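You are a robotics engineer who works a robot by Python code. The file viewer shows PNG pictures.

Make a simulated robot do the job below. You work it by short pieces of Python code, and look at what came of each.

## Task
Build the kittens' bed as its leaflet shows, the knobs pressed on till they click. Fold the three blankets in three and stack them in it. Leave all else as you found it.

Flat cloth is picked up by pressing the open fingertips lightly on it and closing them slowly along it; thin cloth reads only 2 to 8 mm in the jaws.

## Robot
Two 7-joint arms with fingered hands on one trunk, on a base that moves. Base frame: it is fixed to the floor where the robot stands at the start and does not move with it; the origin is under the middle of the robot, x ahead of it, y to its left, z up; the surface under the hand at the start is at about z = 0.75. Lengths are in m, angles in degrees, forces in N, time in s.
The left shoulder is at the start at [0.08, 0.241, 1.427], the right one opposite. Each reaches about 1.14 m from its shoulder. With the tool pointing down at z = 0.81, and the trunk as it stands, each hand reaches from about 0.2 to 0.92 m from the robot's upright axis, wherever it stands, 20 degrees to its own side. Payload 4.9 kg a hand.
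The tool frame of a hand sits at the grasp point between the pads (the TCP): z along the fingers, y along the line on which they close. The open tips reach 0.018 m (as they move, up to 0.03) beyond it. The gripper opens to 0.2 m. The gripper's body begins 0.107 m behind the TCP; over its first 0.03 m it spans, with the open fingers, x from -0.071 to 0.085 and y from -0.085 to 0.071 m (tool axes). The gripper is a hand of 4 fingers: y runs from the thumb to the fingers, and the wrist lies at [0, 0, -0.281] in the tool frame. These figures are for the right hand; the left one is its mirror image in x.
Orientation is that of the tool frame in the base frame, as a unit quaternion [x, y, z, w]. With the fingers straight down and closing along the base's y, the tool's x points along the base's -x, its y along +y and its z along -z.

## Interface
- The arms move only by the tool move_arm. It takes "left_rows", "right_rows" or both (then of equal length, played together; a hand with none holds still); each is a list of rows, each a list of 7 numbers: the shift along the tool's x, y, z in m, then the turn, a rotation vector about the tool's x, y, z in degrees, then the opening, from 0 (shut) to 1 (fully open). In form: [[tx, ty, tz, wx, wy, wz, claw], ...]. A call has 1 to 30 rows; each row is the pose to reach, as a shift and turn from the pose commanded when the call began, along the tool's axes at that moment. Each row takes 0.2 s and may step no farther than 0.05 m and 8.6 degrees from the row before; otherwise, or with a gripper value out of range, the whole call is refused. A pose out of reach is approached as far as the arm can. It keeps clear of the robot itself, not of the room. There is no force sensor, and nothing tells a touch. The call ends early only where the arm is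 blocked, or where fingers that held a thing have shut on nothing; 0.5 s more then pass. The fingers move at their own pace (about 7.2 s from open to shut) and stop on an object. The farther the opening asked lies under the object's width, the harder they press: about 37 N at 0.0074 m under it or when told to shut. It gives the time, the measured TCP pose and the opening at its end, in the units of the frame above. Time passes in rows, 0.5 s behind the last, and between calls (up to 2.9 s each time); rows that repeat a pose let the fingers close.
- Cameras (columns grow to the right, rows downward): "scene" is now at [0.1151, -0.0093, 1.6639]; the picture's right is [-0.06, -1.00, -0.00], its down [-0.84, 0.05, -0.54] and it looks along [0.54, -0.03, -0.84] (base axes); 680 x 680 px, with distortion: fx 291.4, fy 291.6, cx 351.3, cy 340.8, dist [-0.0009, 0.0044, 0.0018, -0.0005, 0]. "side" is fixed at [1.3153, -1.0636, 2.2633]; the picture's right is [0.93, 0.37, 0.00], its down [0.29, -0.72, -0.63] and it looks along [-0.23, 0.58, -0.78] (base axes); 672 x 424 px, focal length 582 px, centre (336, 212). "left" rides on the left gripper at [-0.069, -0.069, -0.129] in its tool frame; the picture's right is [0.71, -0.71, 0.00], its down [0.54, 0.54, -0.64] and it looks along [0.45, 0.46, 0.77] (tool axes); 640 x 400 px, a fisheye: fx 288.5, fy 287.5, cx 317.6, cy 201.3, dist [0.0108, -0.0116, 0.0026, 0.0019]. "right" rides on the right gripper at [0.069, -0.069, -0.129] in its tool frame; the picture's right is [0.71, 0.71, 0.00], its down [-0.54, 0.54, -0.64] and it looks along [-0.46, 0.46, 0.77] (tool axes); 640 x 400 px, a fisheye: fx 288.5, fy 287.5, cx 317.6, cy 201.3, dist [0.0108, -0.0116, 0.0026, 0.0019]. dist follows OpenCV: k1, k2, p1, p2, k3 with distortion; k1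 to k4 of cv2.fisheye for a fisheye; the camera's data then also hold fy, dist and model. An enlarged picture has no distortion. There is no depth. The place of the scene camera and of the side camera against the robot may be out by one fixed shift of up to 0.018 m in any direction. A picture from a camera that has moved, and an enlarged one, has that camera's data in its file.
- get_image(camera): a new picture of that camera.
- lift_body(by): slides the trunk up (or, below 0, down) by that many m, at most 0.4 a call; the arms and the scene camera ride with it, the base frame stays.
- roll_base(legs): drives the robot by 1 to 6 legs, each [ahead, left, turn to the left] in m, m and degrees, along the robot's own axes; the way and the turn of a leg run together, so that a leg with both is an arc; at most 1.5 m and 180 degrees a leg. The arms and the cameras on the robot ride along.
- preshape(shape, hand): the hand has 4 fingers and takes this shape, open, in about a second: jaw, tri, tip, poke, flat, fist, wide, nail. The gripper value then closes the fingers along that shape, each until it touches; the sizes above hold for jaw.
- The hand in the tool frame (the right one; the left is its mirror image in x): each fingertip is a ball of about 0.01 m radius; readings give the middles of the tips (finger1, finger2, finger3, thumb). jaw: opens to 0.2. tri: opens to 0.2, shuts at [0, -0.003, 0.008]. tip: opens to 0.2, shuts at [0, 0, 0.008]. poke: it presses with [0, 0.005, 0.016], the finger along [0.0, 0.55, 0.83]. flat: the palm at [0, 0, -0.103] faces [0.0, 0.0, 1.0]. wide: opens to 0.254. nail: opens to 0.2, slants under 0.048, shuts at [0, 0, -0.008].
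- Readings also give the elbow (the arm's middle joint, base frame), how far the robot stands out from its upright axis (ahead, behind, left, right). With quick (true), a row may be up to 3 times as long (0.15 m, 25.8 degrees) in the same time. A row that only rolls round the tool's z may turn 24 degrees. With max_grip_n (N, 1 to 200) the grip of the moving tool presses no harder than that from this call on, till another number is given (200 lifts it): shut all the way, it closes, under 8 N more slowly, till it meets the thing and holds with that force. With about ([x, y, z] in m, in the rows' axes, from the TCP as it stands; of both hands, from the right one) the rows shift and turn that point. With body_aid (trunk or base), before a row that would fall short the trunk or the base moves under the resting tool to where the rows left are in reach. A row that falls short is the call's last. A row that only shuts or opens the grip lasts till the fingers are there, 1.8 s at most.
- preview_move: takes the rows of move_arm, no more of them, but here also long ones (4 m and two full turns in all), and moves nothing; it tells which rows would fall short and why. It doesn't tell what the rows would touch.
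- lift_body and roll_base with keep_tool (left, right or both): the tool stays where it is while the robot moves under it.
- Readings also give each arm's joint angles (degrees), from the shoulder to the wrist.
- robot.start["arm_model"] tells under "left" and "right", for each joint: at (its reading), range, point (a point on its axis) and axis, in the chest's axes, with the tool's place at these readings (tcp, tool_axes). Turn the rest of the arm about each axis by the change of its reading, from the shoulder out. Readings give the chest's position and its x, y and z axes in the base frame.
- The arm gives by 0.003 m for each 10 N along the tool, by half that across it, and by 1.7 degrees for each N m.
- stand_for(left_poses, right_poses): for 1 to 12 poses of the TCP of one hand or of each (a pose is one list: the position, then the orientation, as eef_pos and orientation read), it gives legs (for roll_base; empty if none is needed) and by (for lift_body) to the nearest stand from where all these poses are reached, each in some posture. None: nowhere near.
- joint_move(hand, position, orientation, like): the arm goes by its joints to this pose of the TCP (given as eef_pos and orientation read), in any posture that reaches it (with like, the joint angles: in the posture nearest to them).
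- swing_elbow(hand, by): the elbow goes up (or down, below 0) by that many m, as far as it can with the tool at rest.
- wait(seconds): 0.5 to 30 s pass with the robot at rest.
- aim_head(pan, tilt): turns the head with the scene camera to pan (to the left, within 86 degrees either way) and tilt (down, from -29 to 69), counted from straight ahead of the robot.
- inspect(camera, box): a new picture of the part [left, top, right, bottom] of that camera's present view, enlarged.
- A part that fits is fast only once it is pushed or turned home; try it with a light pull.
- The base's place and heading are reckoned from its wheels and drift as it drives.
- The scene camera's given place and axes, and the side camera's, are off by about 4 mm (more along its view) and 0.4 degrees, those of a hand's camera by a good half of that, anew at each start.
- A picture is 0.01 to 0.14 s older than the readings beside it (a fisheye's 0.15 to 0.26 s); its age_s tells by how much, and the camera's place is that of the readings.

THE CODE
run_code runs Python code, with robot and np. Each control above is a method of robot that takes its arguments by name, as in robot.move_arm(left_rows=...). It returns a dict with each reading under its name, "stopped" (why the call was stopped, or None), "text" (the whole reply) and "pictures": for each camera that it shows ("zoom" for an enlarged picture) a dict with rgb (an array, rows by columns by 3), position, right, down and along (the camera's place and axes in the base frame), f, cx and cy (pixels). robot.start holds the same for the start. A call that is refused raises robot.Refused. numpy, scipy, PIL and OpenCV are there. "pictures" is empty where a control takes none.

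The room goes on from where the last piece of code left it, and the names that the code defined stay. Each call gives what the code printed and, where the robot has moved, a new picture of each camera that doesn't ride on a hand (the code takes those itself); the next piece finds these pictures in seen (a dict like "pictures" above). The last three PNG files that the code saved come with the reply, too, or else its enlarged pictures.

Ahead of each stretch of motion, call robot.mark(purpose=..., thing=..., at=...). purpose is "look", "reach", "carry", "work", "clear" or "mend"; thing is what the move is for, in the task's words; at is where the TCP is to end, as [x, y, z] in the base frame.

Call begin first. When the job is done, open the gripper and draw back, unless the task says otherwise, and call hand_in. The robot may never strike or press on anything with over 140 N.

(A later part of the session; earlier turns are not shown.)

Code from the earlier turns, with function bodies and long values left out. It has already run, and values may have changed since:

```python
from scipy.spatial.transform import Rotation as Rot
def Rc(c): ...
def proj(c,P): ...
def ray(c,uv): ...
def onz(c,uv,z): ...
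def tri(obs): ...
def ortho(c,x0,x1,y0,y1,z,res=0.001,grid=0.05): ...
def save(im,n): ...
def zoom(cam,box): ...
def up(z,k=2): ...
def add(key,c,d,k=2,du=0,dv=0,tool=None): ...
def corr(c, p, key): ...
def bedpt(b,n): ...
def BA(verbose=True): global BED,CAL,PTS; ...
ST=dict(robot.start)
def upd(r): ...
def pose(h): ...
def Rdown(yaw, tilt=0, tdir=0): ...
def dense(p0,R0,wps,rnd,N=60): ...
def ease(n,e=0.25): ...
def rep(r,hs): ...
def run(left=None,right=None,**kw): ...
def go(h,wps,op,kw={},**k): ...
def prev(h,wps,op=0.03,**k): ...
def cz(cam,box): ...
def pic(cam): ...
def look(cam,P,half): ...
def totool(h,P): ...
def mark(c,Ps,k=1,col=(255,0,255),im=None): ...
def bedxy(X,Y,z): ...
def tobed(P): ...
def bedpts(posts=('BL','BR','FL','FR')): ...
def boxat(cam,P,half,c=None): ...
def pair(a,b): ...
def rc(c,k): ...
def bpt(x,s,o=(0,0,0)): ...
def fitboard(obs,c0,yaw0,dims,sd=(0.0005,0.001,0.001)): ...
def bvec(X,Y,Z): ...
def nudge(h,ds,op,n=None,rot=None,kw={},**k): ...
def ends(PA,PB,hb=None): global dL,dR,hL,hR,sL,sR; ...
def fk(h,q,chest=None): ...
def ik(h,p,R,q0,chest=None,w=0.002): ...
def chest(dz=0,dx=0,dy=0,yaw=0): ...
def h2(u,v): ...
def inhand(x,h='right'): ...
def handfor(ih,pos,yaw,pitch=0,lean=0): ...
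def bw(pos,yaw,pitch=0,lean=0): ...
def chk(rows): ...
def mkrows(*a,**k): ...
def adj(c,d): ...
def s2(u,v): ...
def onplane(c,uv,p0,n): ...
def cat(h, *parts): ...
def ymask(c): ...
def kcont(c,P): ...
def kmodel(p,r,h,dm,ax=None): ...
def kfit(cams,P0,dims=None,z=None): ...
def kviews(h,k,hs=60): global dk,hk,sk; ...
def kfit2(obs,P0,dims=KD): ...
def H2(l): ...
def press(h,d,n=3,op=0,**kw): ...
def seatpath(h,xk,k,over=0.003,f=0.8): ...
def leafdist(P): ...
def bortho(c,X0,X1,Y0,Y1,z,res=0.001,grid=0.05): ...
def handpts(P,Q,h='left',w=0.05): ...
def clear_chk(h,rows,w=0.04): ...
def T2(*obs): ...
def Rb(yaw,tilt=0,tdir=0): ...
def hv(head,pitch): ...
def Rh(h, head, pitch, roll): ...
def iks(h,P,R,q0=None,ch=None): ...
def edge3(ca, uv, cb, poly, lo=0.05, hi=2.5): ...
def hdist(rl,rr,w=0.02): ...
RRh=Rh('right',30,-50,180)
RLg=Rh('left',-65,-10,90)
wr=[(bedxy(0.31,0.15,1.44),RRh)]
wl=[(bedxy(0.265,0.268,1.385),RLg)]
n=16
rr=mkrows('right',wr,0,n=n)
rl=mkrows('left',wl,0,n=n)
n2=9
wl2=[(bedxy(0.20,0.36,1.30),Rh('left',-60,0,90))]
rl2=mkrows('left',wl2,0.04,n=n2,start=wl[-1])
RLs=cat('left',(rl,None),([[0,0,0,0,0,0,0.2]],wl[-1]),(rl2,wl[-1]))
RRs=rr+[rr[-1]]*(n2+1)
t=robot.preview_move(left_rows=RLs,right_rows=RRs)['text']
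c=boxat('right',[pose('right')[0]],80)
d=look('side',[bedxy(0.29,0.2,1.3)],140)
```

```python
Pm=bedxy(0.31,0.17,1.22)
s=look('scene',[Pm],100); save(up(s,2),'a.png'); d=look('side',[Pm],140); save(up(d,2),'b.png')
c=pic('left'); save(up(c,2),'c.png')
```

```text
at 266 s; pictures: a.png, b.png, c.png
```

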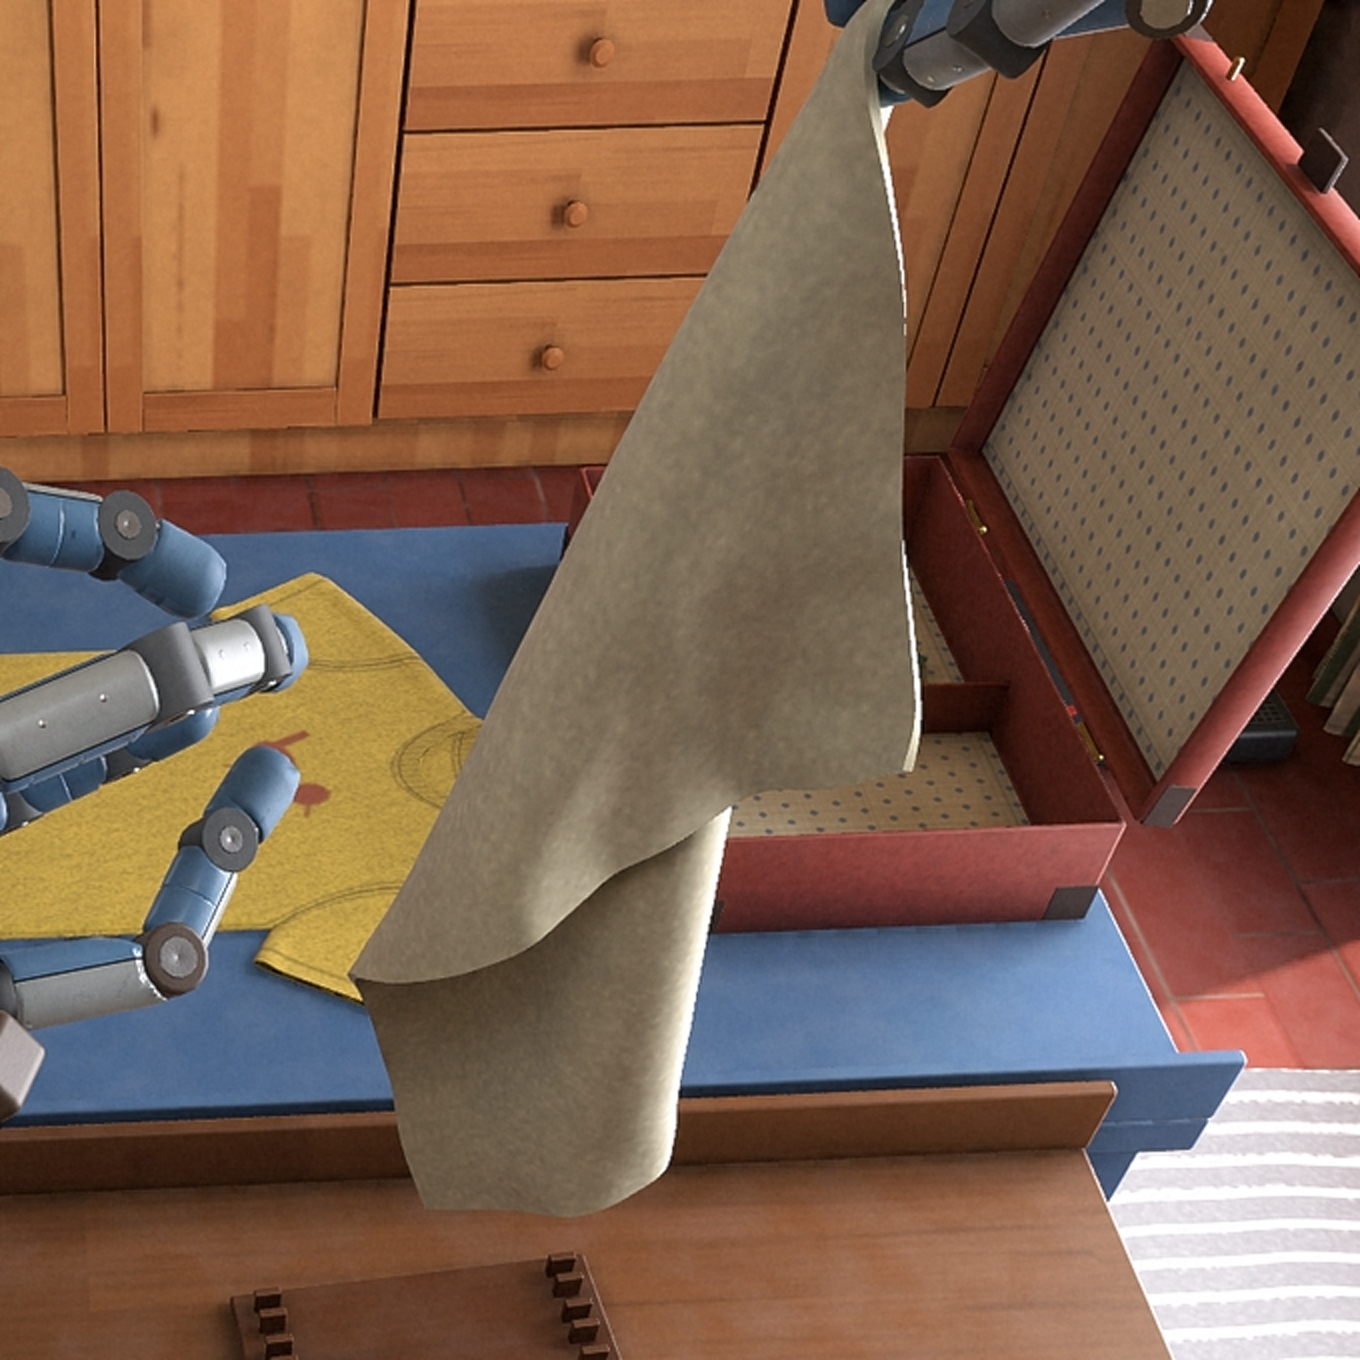

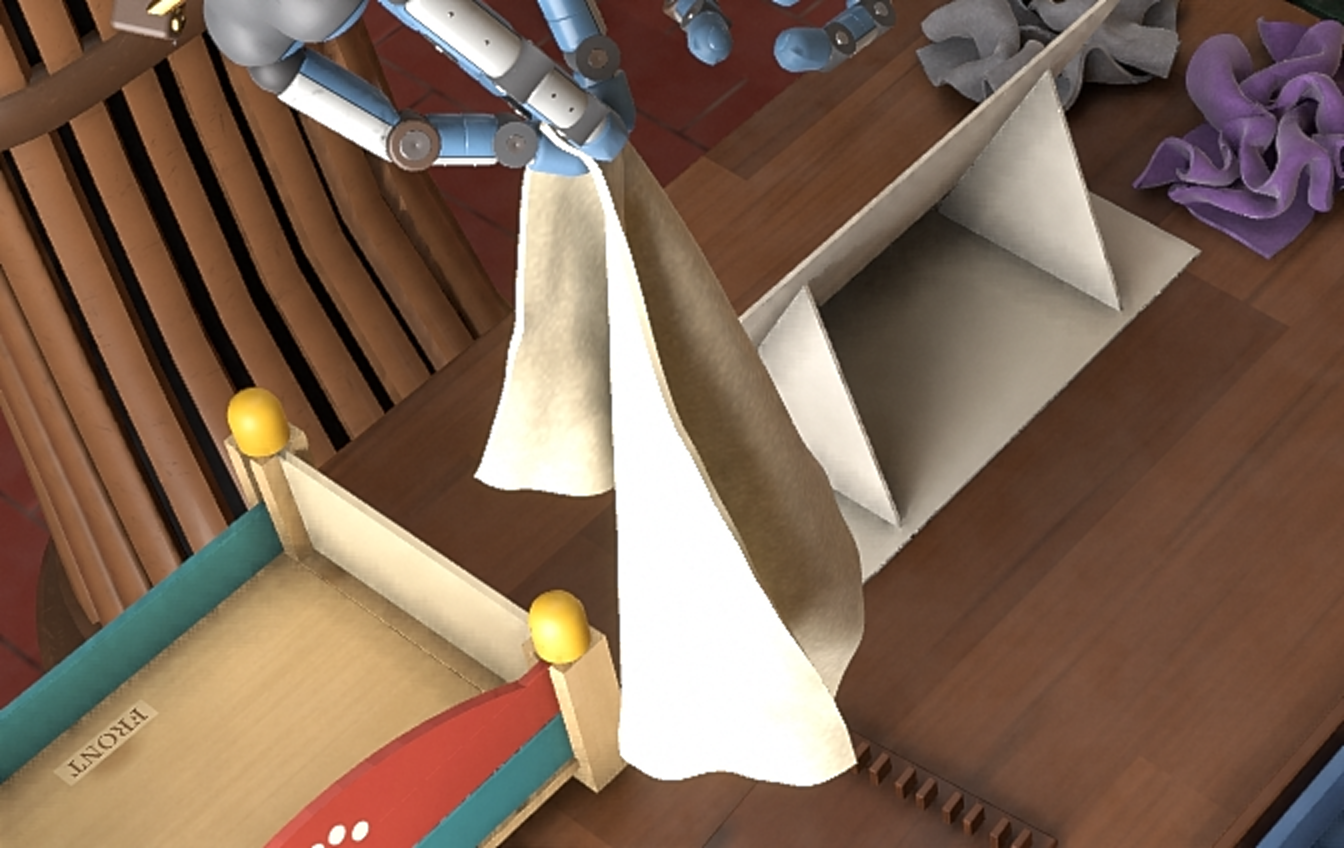

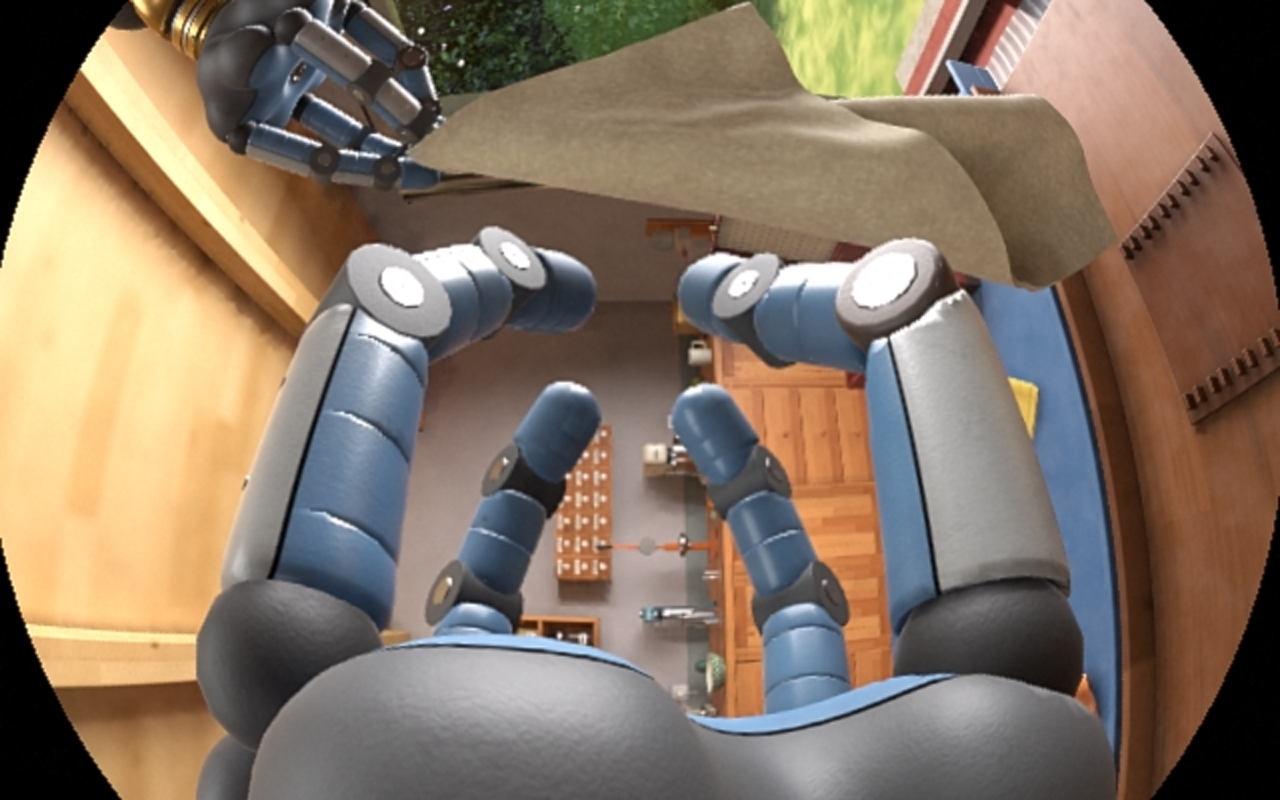

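```python
C1=T2((s,(908,771)),(d,(476,477)),(c,(750,3))); G=pose('right')[0]+pose('right')[1].apply([0,0,0.01]); print(np.linalg.norm(C1-G),tobed(G))
print('long edge')
for uv in [(860,780),(800,788),(735,805)]: edge3(s,uv,c,[(750,3),(775,35),(800,85),(830,98),(900,125)],0.5,1.1)
for uv in [(650,855),(550,930),(450,975),(360,975)]: edge3(s,uv,c,[(830,98),(900,125),(950,150),(990,210),(1012,280)],0.5,1.1)
print('short')
for uv in [(918,700),(905,520),(903,320)]: edge3(s,uv,d,[(476,477),(495,430),(512,350),(520,250),(525,175)],0.5,1.1)
```

```text
[[0.2504 0.0925 1.2215]] [array([21., -3.]), array([ -7., -13.]), array([ 9., 13.])]
0.22834232891480527 [[0.31575278 0.15290127 1.43178253]]
long edge
[0.267 0.109 1.206] 0.1
[0.283 0.124 1.191] 0.1
[0.255 0.159 1.206] 0.1
[0.235 0.194 1.201] 0.2
[0.213 0.232 1.187] 0.3
[0.184 0.274 1.194] 0.3
[0.147 0.313 1.227] 0.3
short
[0.263 0.1   1.241] 0.5
[0.271 0.122 1.303] 0.4
[0.272 0.143 1.365] 0.2
at 266 s; pictures: none, as the robot has not moved
```

```python
s=look('scene',[Pm],100); save(up(s,2),'a.png'); d=look('side',[Pm],140); save(up(d,2),'b.png')
c=pic('left'); save(up(c,2),'c.png')
```

```text
at 271 s; pictures: a.png, b.png, c.png
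```

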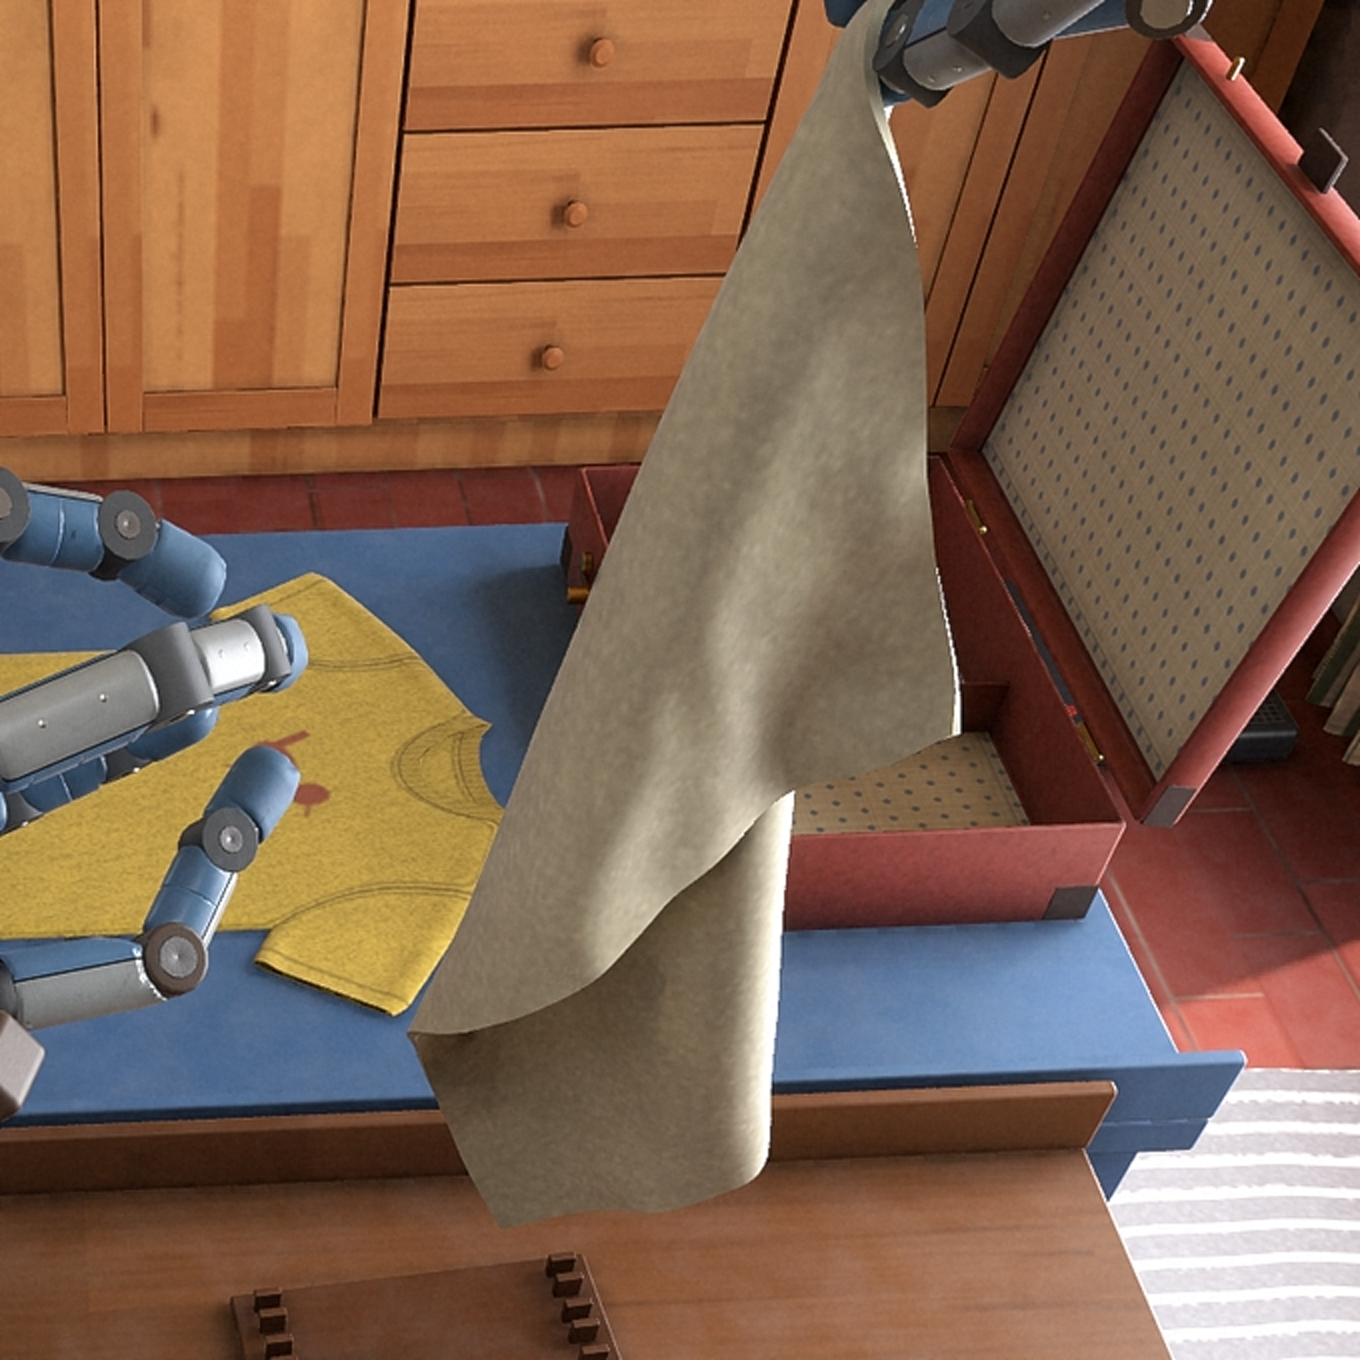

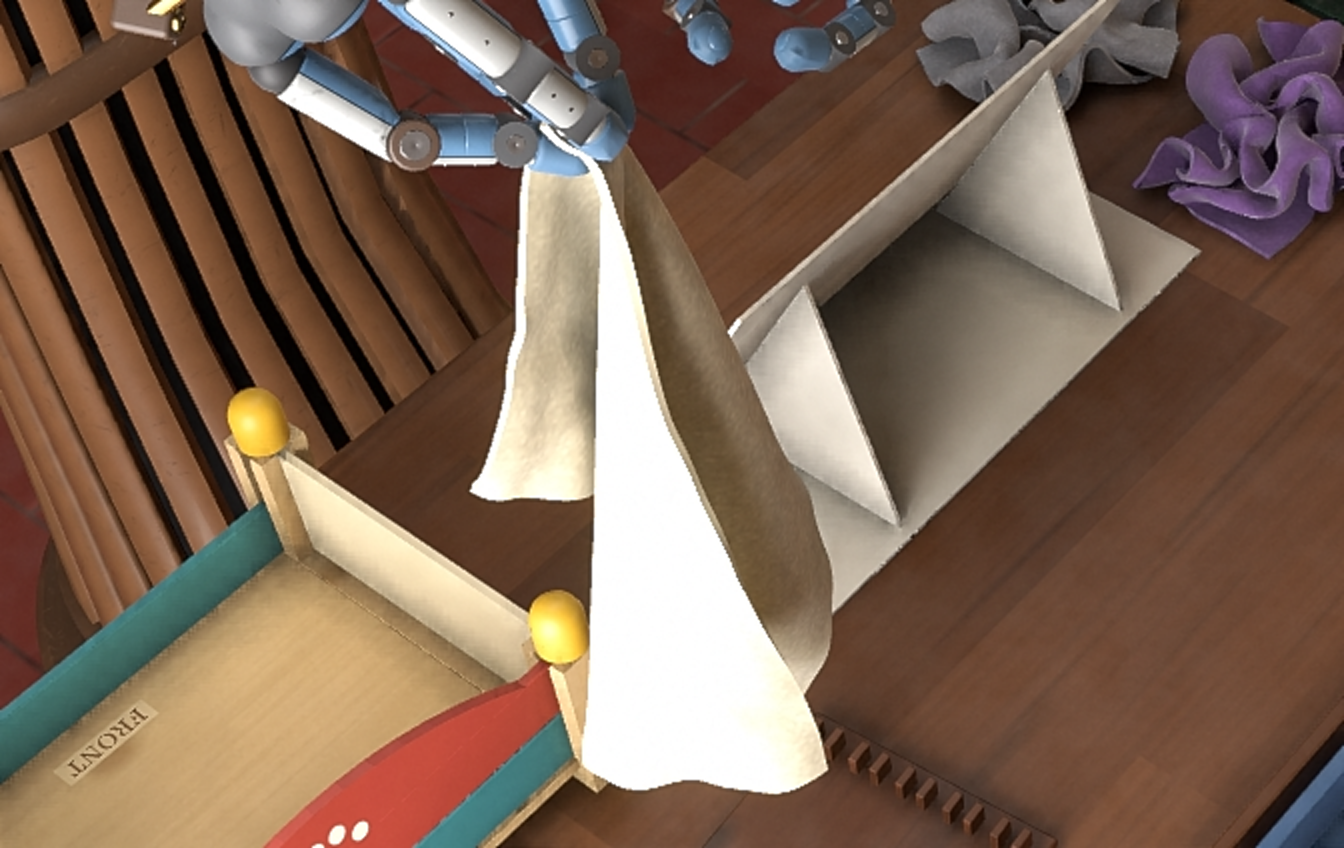

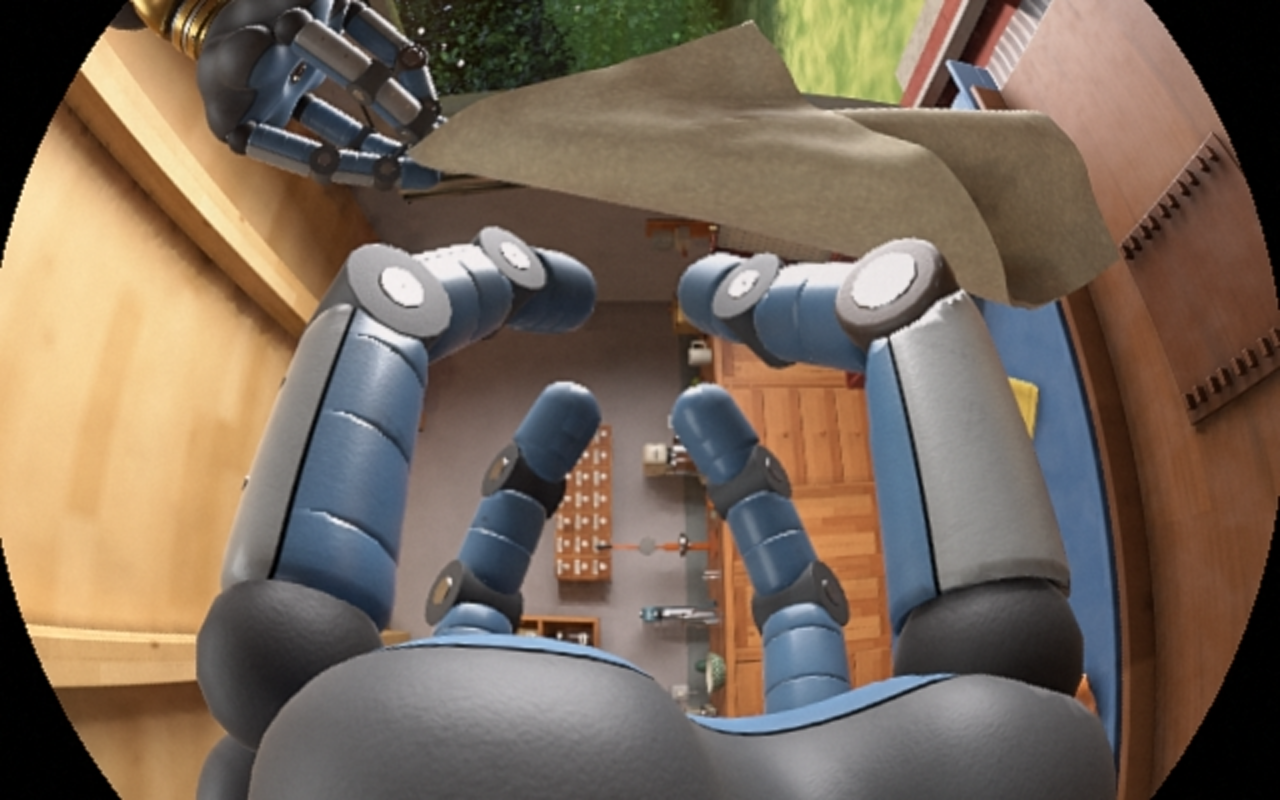

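```python
p,R=pose('right')
for tilt in [0,15,25]:
    R1=Rh('right',30-92,-90+tilt,180)
    for P in [bedxy(0.28,0.02,1.44),bedxy(0.30,0.08,1.42)]: iks('right',P,R1)
iks('left',bedxy(0.13,0.14,1.23),Rh('left',-22,10,90)); iks('left',bedxy(0.24,0.11,1.24),Rh('left',-22,10,90))
```

```text
[ 51. 121. -97.  72. 122. -94.  37.] 0.0 el [-0.12 -0.09  1.67] wr [0.28 0.02 1.72]
[ 45. 120. -98.  72. 121. -92.  42.] 0.0 el [-0.09 -0.06  1.67] wr [0.3  0.08 1.7 ]
[ 52. 124. -96.  83. 109. -89.  46.] 0.0 el [-0.13 -0.08  1.69] wr [0.25 0.09 1.71]
[ 45. 124. -99.  82. 110. -88.  50.] 0.0 el [-0.1  -0.05  1.69] wr [0.26 0.15 1.69]
[ 52. 124. -94.  90.  99. -90.  53.] 0.0 el [-0.13 -0.08  1.69] wr [0.22 0.13 1.69]
[ 45. 124. -98.  88. 100. -89.  57.] 0.0 el [-0.1  -0.05  1.69] wr [0.24 0.18 1.67]
[  2.  27. -76. 109. -60. -61. 114.] 0.0 el [-0.18  0.63  1.05] wr [-0.12  0.24  1.18]
[ -4.  38. -69.  95. -54. -57. 121.] 0.0 el [-0.11  0.61  1.1 ] wr [-0.02  0.21  1.19]
at 271 s; pictures: none, as the robot has not moved
```

```python
wr=[(bedxy(0.30,0.08,1.43),Rh('right',-62,-72,180))]; wl=[(bedxy(0.11,0.21,1.225),Rh('left',-27,8,90))]
n=22
rr=mkrows('right',wr,0,n=n,e=0.45); rl=mkrows('left',wl,0.05,n=n,e=0.45); chk(rr);chk(rl);hdist(rl,rr,0.05);clear_chk('left',rl,0.05)
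t=robot.preview_move(left_rows=rl,right_rows=rr)['text'];print(t[:100])
if t.startswith('every'):
    robot.mark(purpose='reach',thing='cream blanket corner',at=[float(x) for x in bedxy(0.24,0.13,1.24)])
    r=run(left=rl,right=rr)
```

```text
step 0.006 7.6
step 0.015 2.8
hands gap 0.186 tcp dist 0.275 0.308 0.308
leaf: hand 0.161 forearm 0.268 ik 0.0 [ 45. -16. -87. 122. -33. -22.  57.]
every row is in reach
left fingertips at the last pose, as now bent (base frame): [[0.569, -0.26, 1.
t 277.0 stopped None
left [ 0.5804 -0.241   1.2259] yaw -34.04 z [ 0.735 -0.663  0.141] w 0.0498 J [43.4, -14.7, -86.4, 122.4, -35.5, -22.9, 61.1] el [0.135, 0.242, 1.013]
right [ 0.729  -0.4152  1.4304] yaw -120.71 z [ 0.073 -0.305 -0.95 ] w 0.0 J [45.3, 111.9, -82.3, 84.2, 92.9, -102.9, 55.5] el [0.325, -0.473, 1.619]
at 277 s; pictures: scene, side
```

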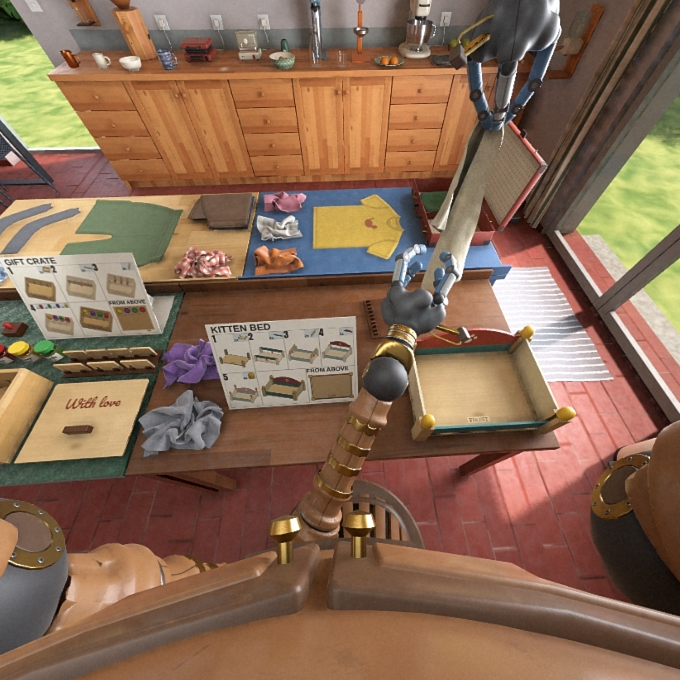

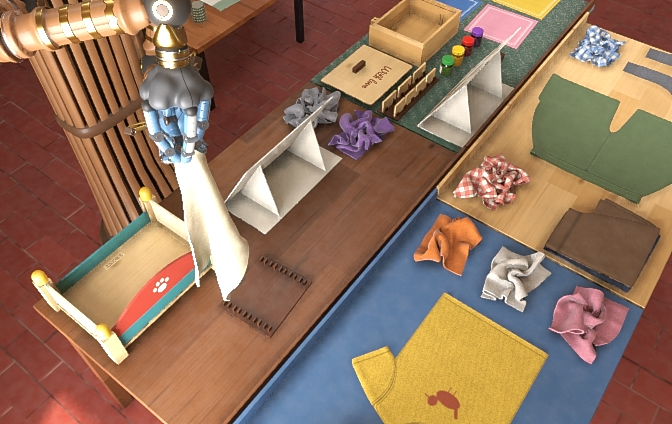

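```python
Pm=bedxy(0.27,0.11,1.24)
c=pic('left'); s=look('scene',[Pm],85); d=look('side',[Pm],120)
save(up(s,2),'a.png');  save(up(d,2),'b.png'); save(up(c,2),'c.png')
```

```text
at 279 s; pictures: a.png, b.png, c.png
```

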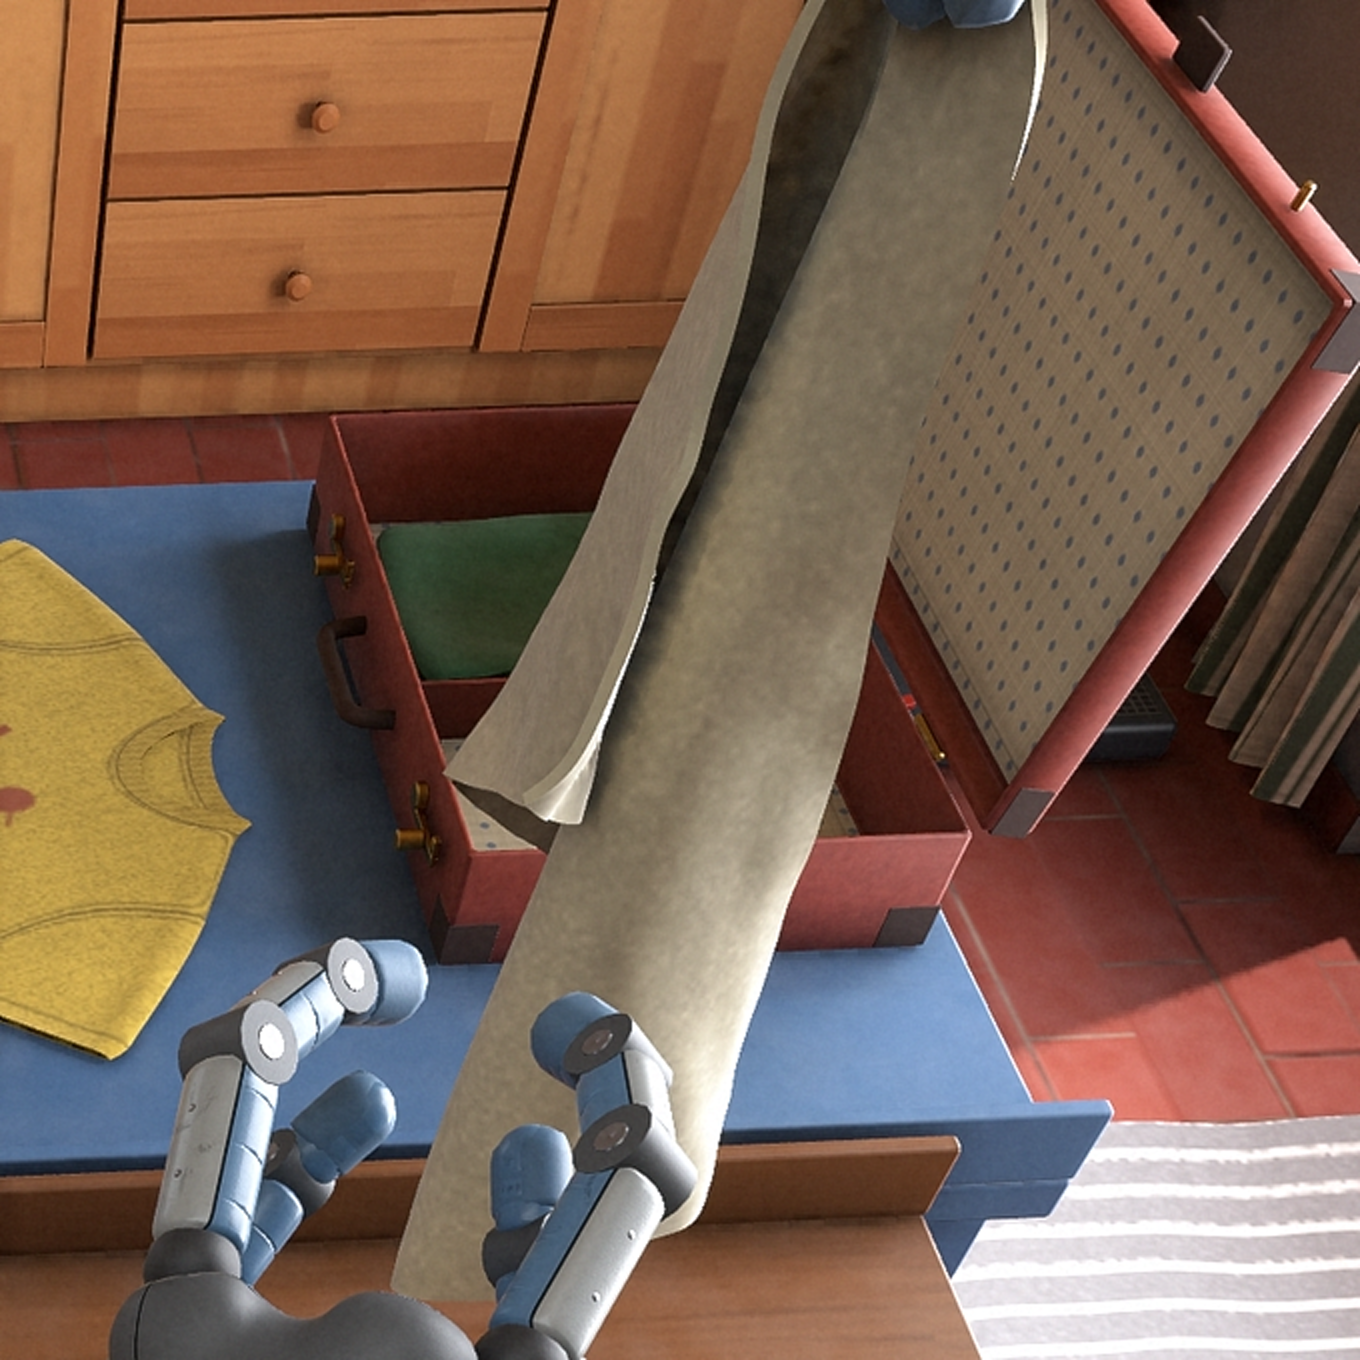

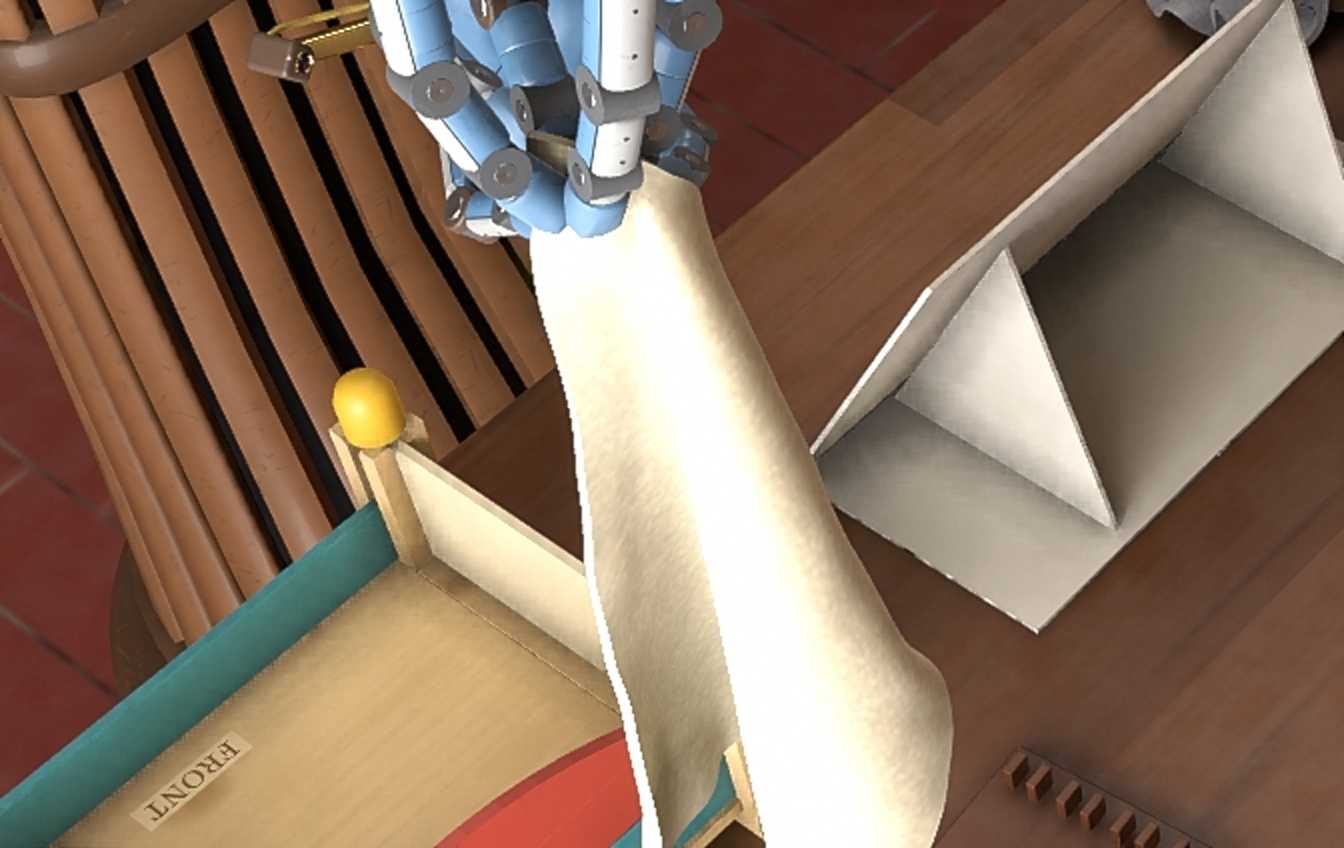

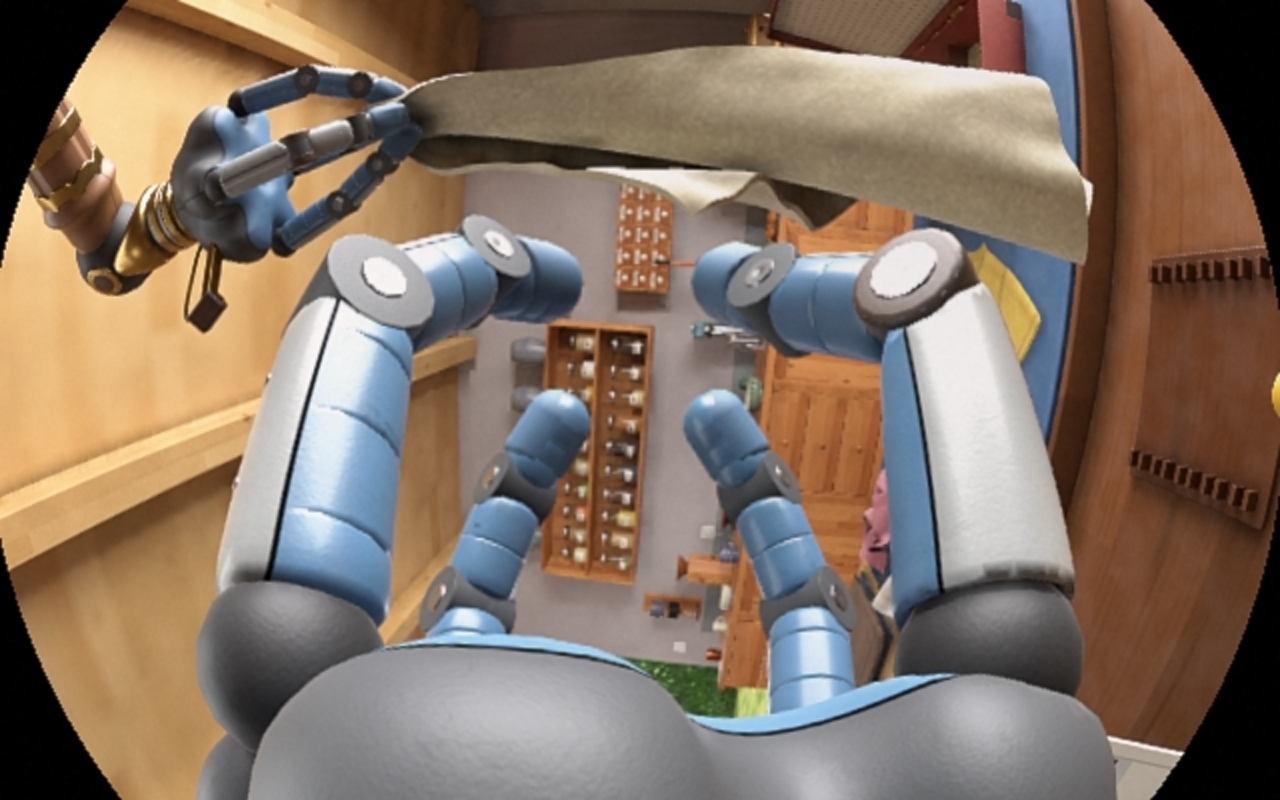

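```python
c2=boxat('left',[bedxy(0.24,0.13,1.24)],60); s2=look('scene',[bedxy(0.24,0.13,1.24)],35)
save(up(c2,2),'a.png');save(up(s2,2),'b.png')
C1=T2((s,(524,795)),(c,(697,211)))
print('short')
for uv in [(565,765),(600,705),(645,590),(690,460)]: edge3(s,uv,c,[(697,211),(665,192),(620,178),(560,168),(490,165),(440,168)],0.5,1.1)
print('long')
for uv in [(550,820),(580,822)]: edge3(s,uv,c,[(697,211),(730,198),(755,175),(770,180)],0.5,1.1)
print('body left silhouette')
for uv in [(550,850),(600,745),(660,590)]: edge3(s,uv,c,[(560,142),(640,150),(760,172),(860,198),(1000,240)],0.5,1.1)
```

```text
[[0.252  0.1521 1.2153]] [array([16., -5.]), array([2., 9.])]
short
[0.256 0.145 1.221] 0.3
[0.263 0.137 1.237] 0.0
[0.276 0.128 1.265] 0.1
[0.287 0.122 1.298] 0.2
long
[0.238 0.152 1.215] 7.2
[0.263 0.131 1.195] 0.1
body left silhouette
[0.309 0.119 1.149] 0.2
[0.307 0.113 1.191] 0.1
[0.316 0.106 1.24 ] 0.1
at 282 s; pictures: a.png, b.png
```

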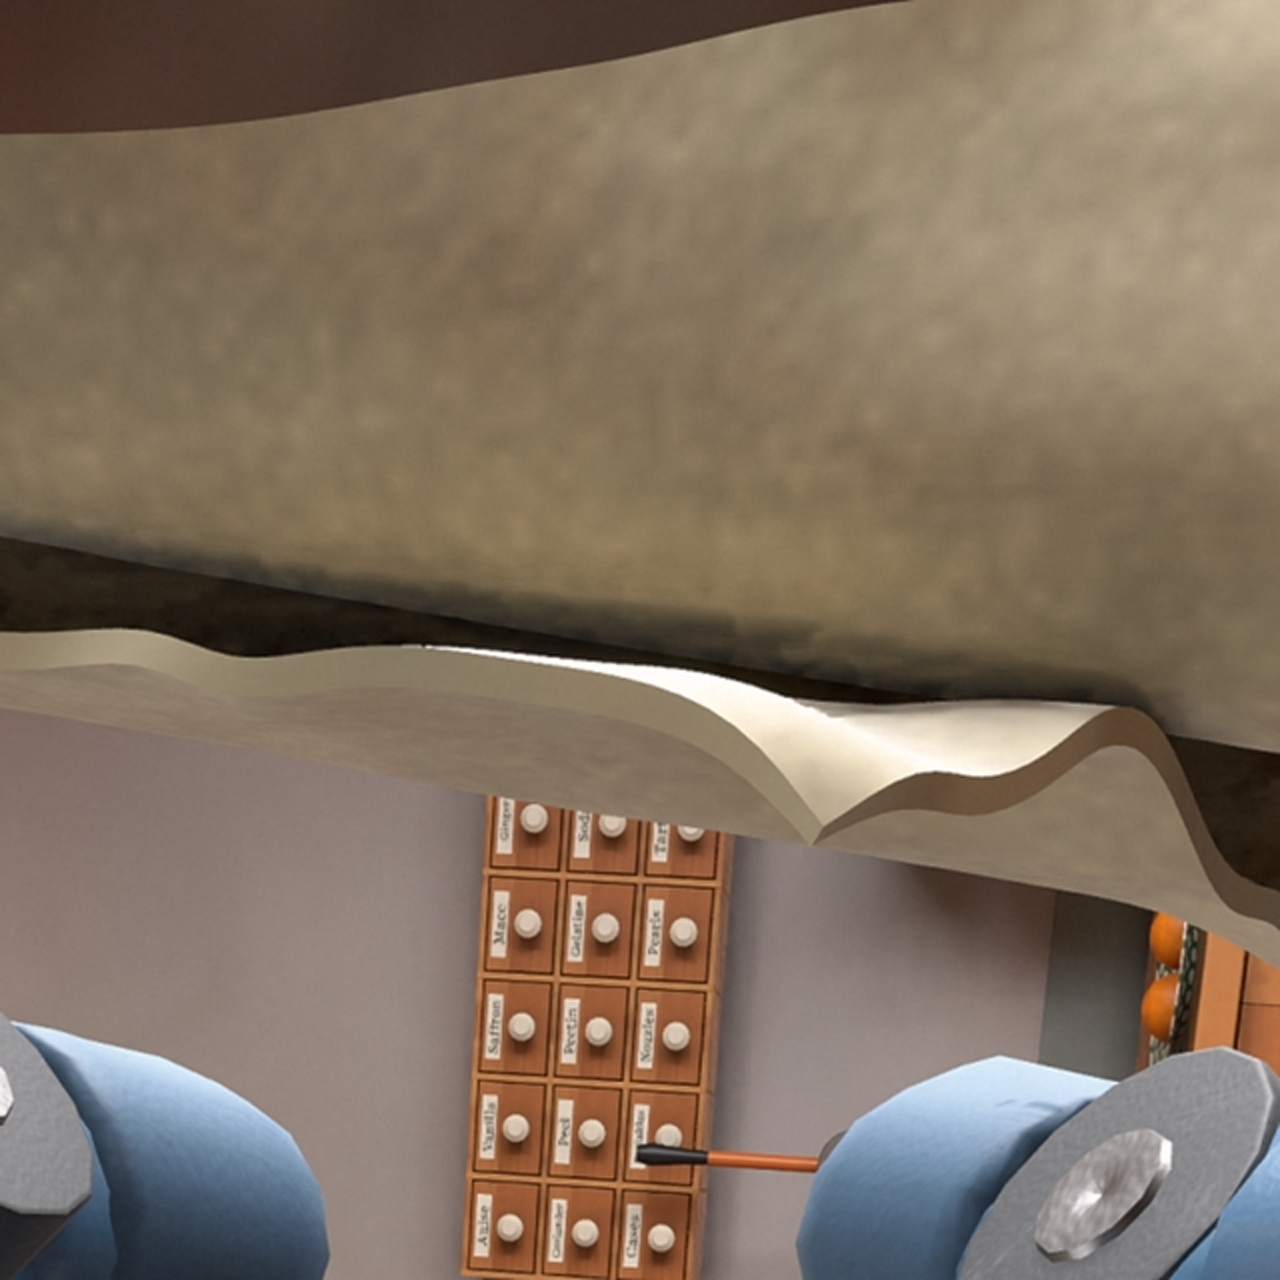

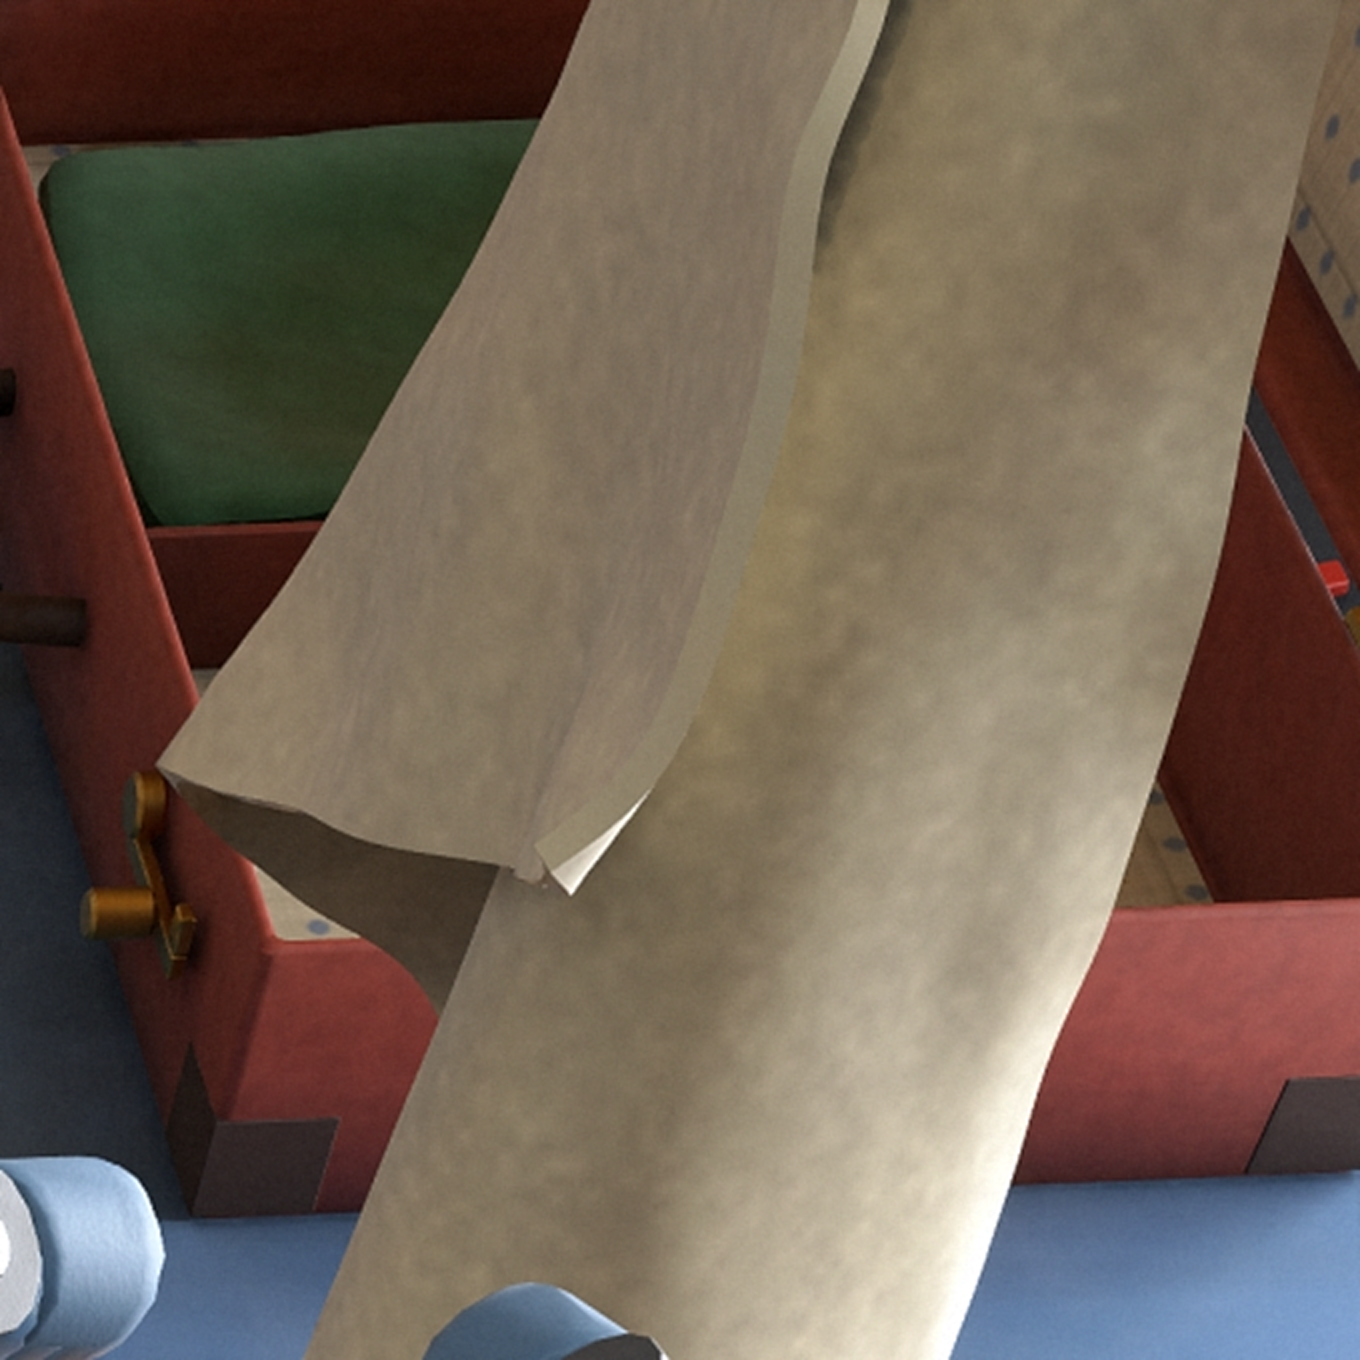

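```python
C1=T2((s2,(537,847)),(c2,(815,841)))
c3=boxat('right',[C1],70); c2=boxat('left',[C1],60); s2=look('scene',[C1],35)
save(mark(c3,[C1],2),'c.png'); save(mark(c2,[C1],1),'a.png');save(mark(s2,[C1],1),'b.png')
```

```text
[[0.2366 0.1428 1.2183]] [array([ 6., -2.]), array([1., 6.])]
Traceback (most recent call last):
  File "code131", line 2, in <module>
    c3=boxat('right',[C1],70); c2=boxat('left',[C1],60); s2=look('scene',[C1],35)
  File "code16", line 4, in boxat
    c=c or pic(cam); u,v=proj(c,P).mean(0); return cz(cam,[u-half,v-half,u+half,v+half])
                                                   ~~^^^^^^^^^^^^^^^^^^^^^^^^^^^^^^^^^^^
  File "code9", line 59, in cz
    z=zoom(cam,box); c=corr(z,CAL[cam],cam); c['raw']=z; return c
  File "code4", line 56, in zoom
    def zoom(cam,box): return robot.inspect(camera=cam,box=[int(round(b)) for b in box])['pictures']['zoom']
                              ~~~~~~~~~~~~~^^^^^^^^^^^^^^^^^^^^^^^^^^^^^^^^^^^^^^^^^^^^^
Refused: -112 is not a number from 0 to 400
at 282 s; pictures: none, as the robot has not moved
```

```python
c2=boxat('left',[C1],60); s2=look('scene',[C1],35)
save(mark(c2,[C1],2),'a.png');save(mark(s2,[C1],2),'b.png')
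```

```text
at 282 s; pictures: a.png, b.png
```

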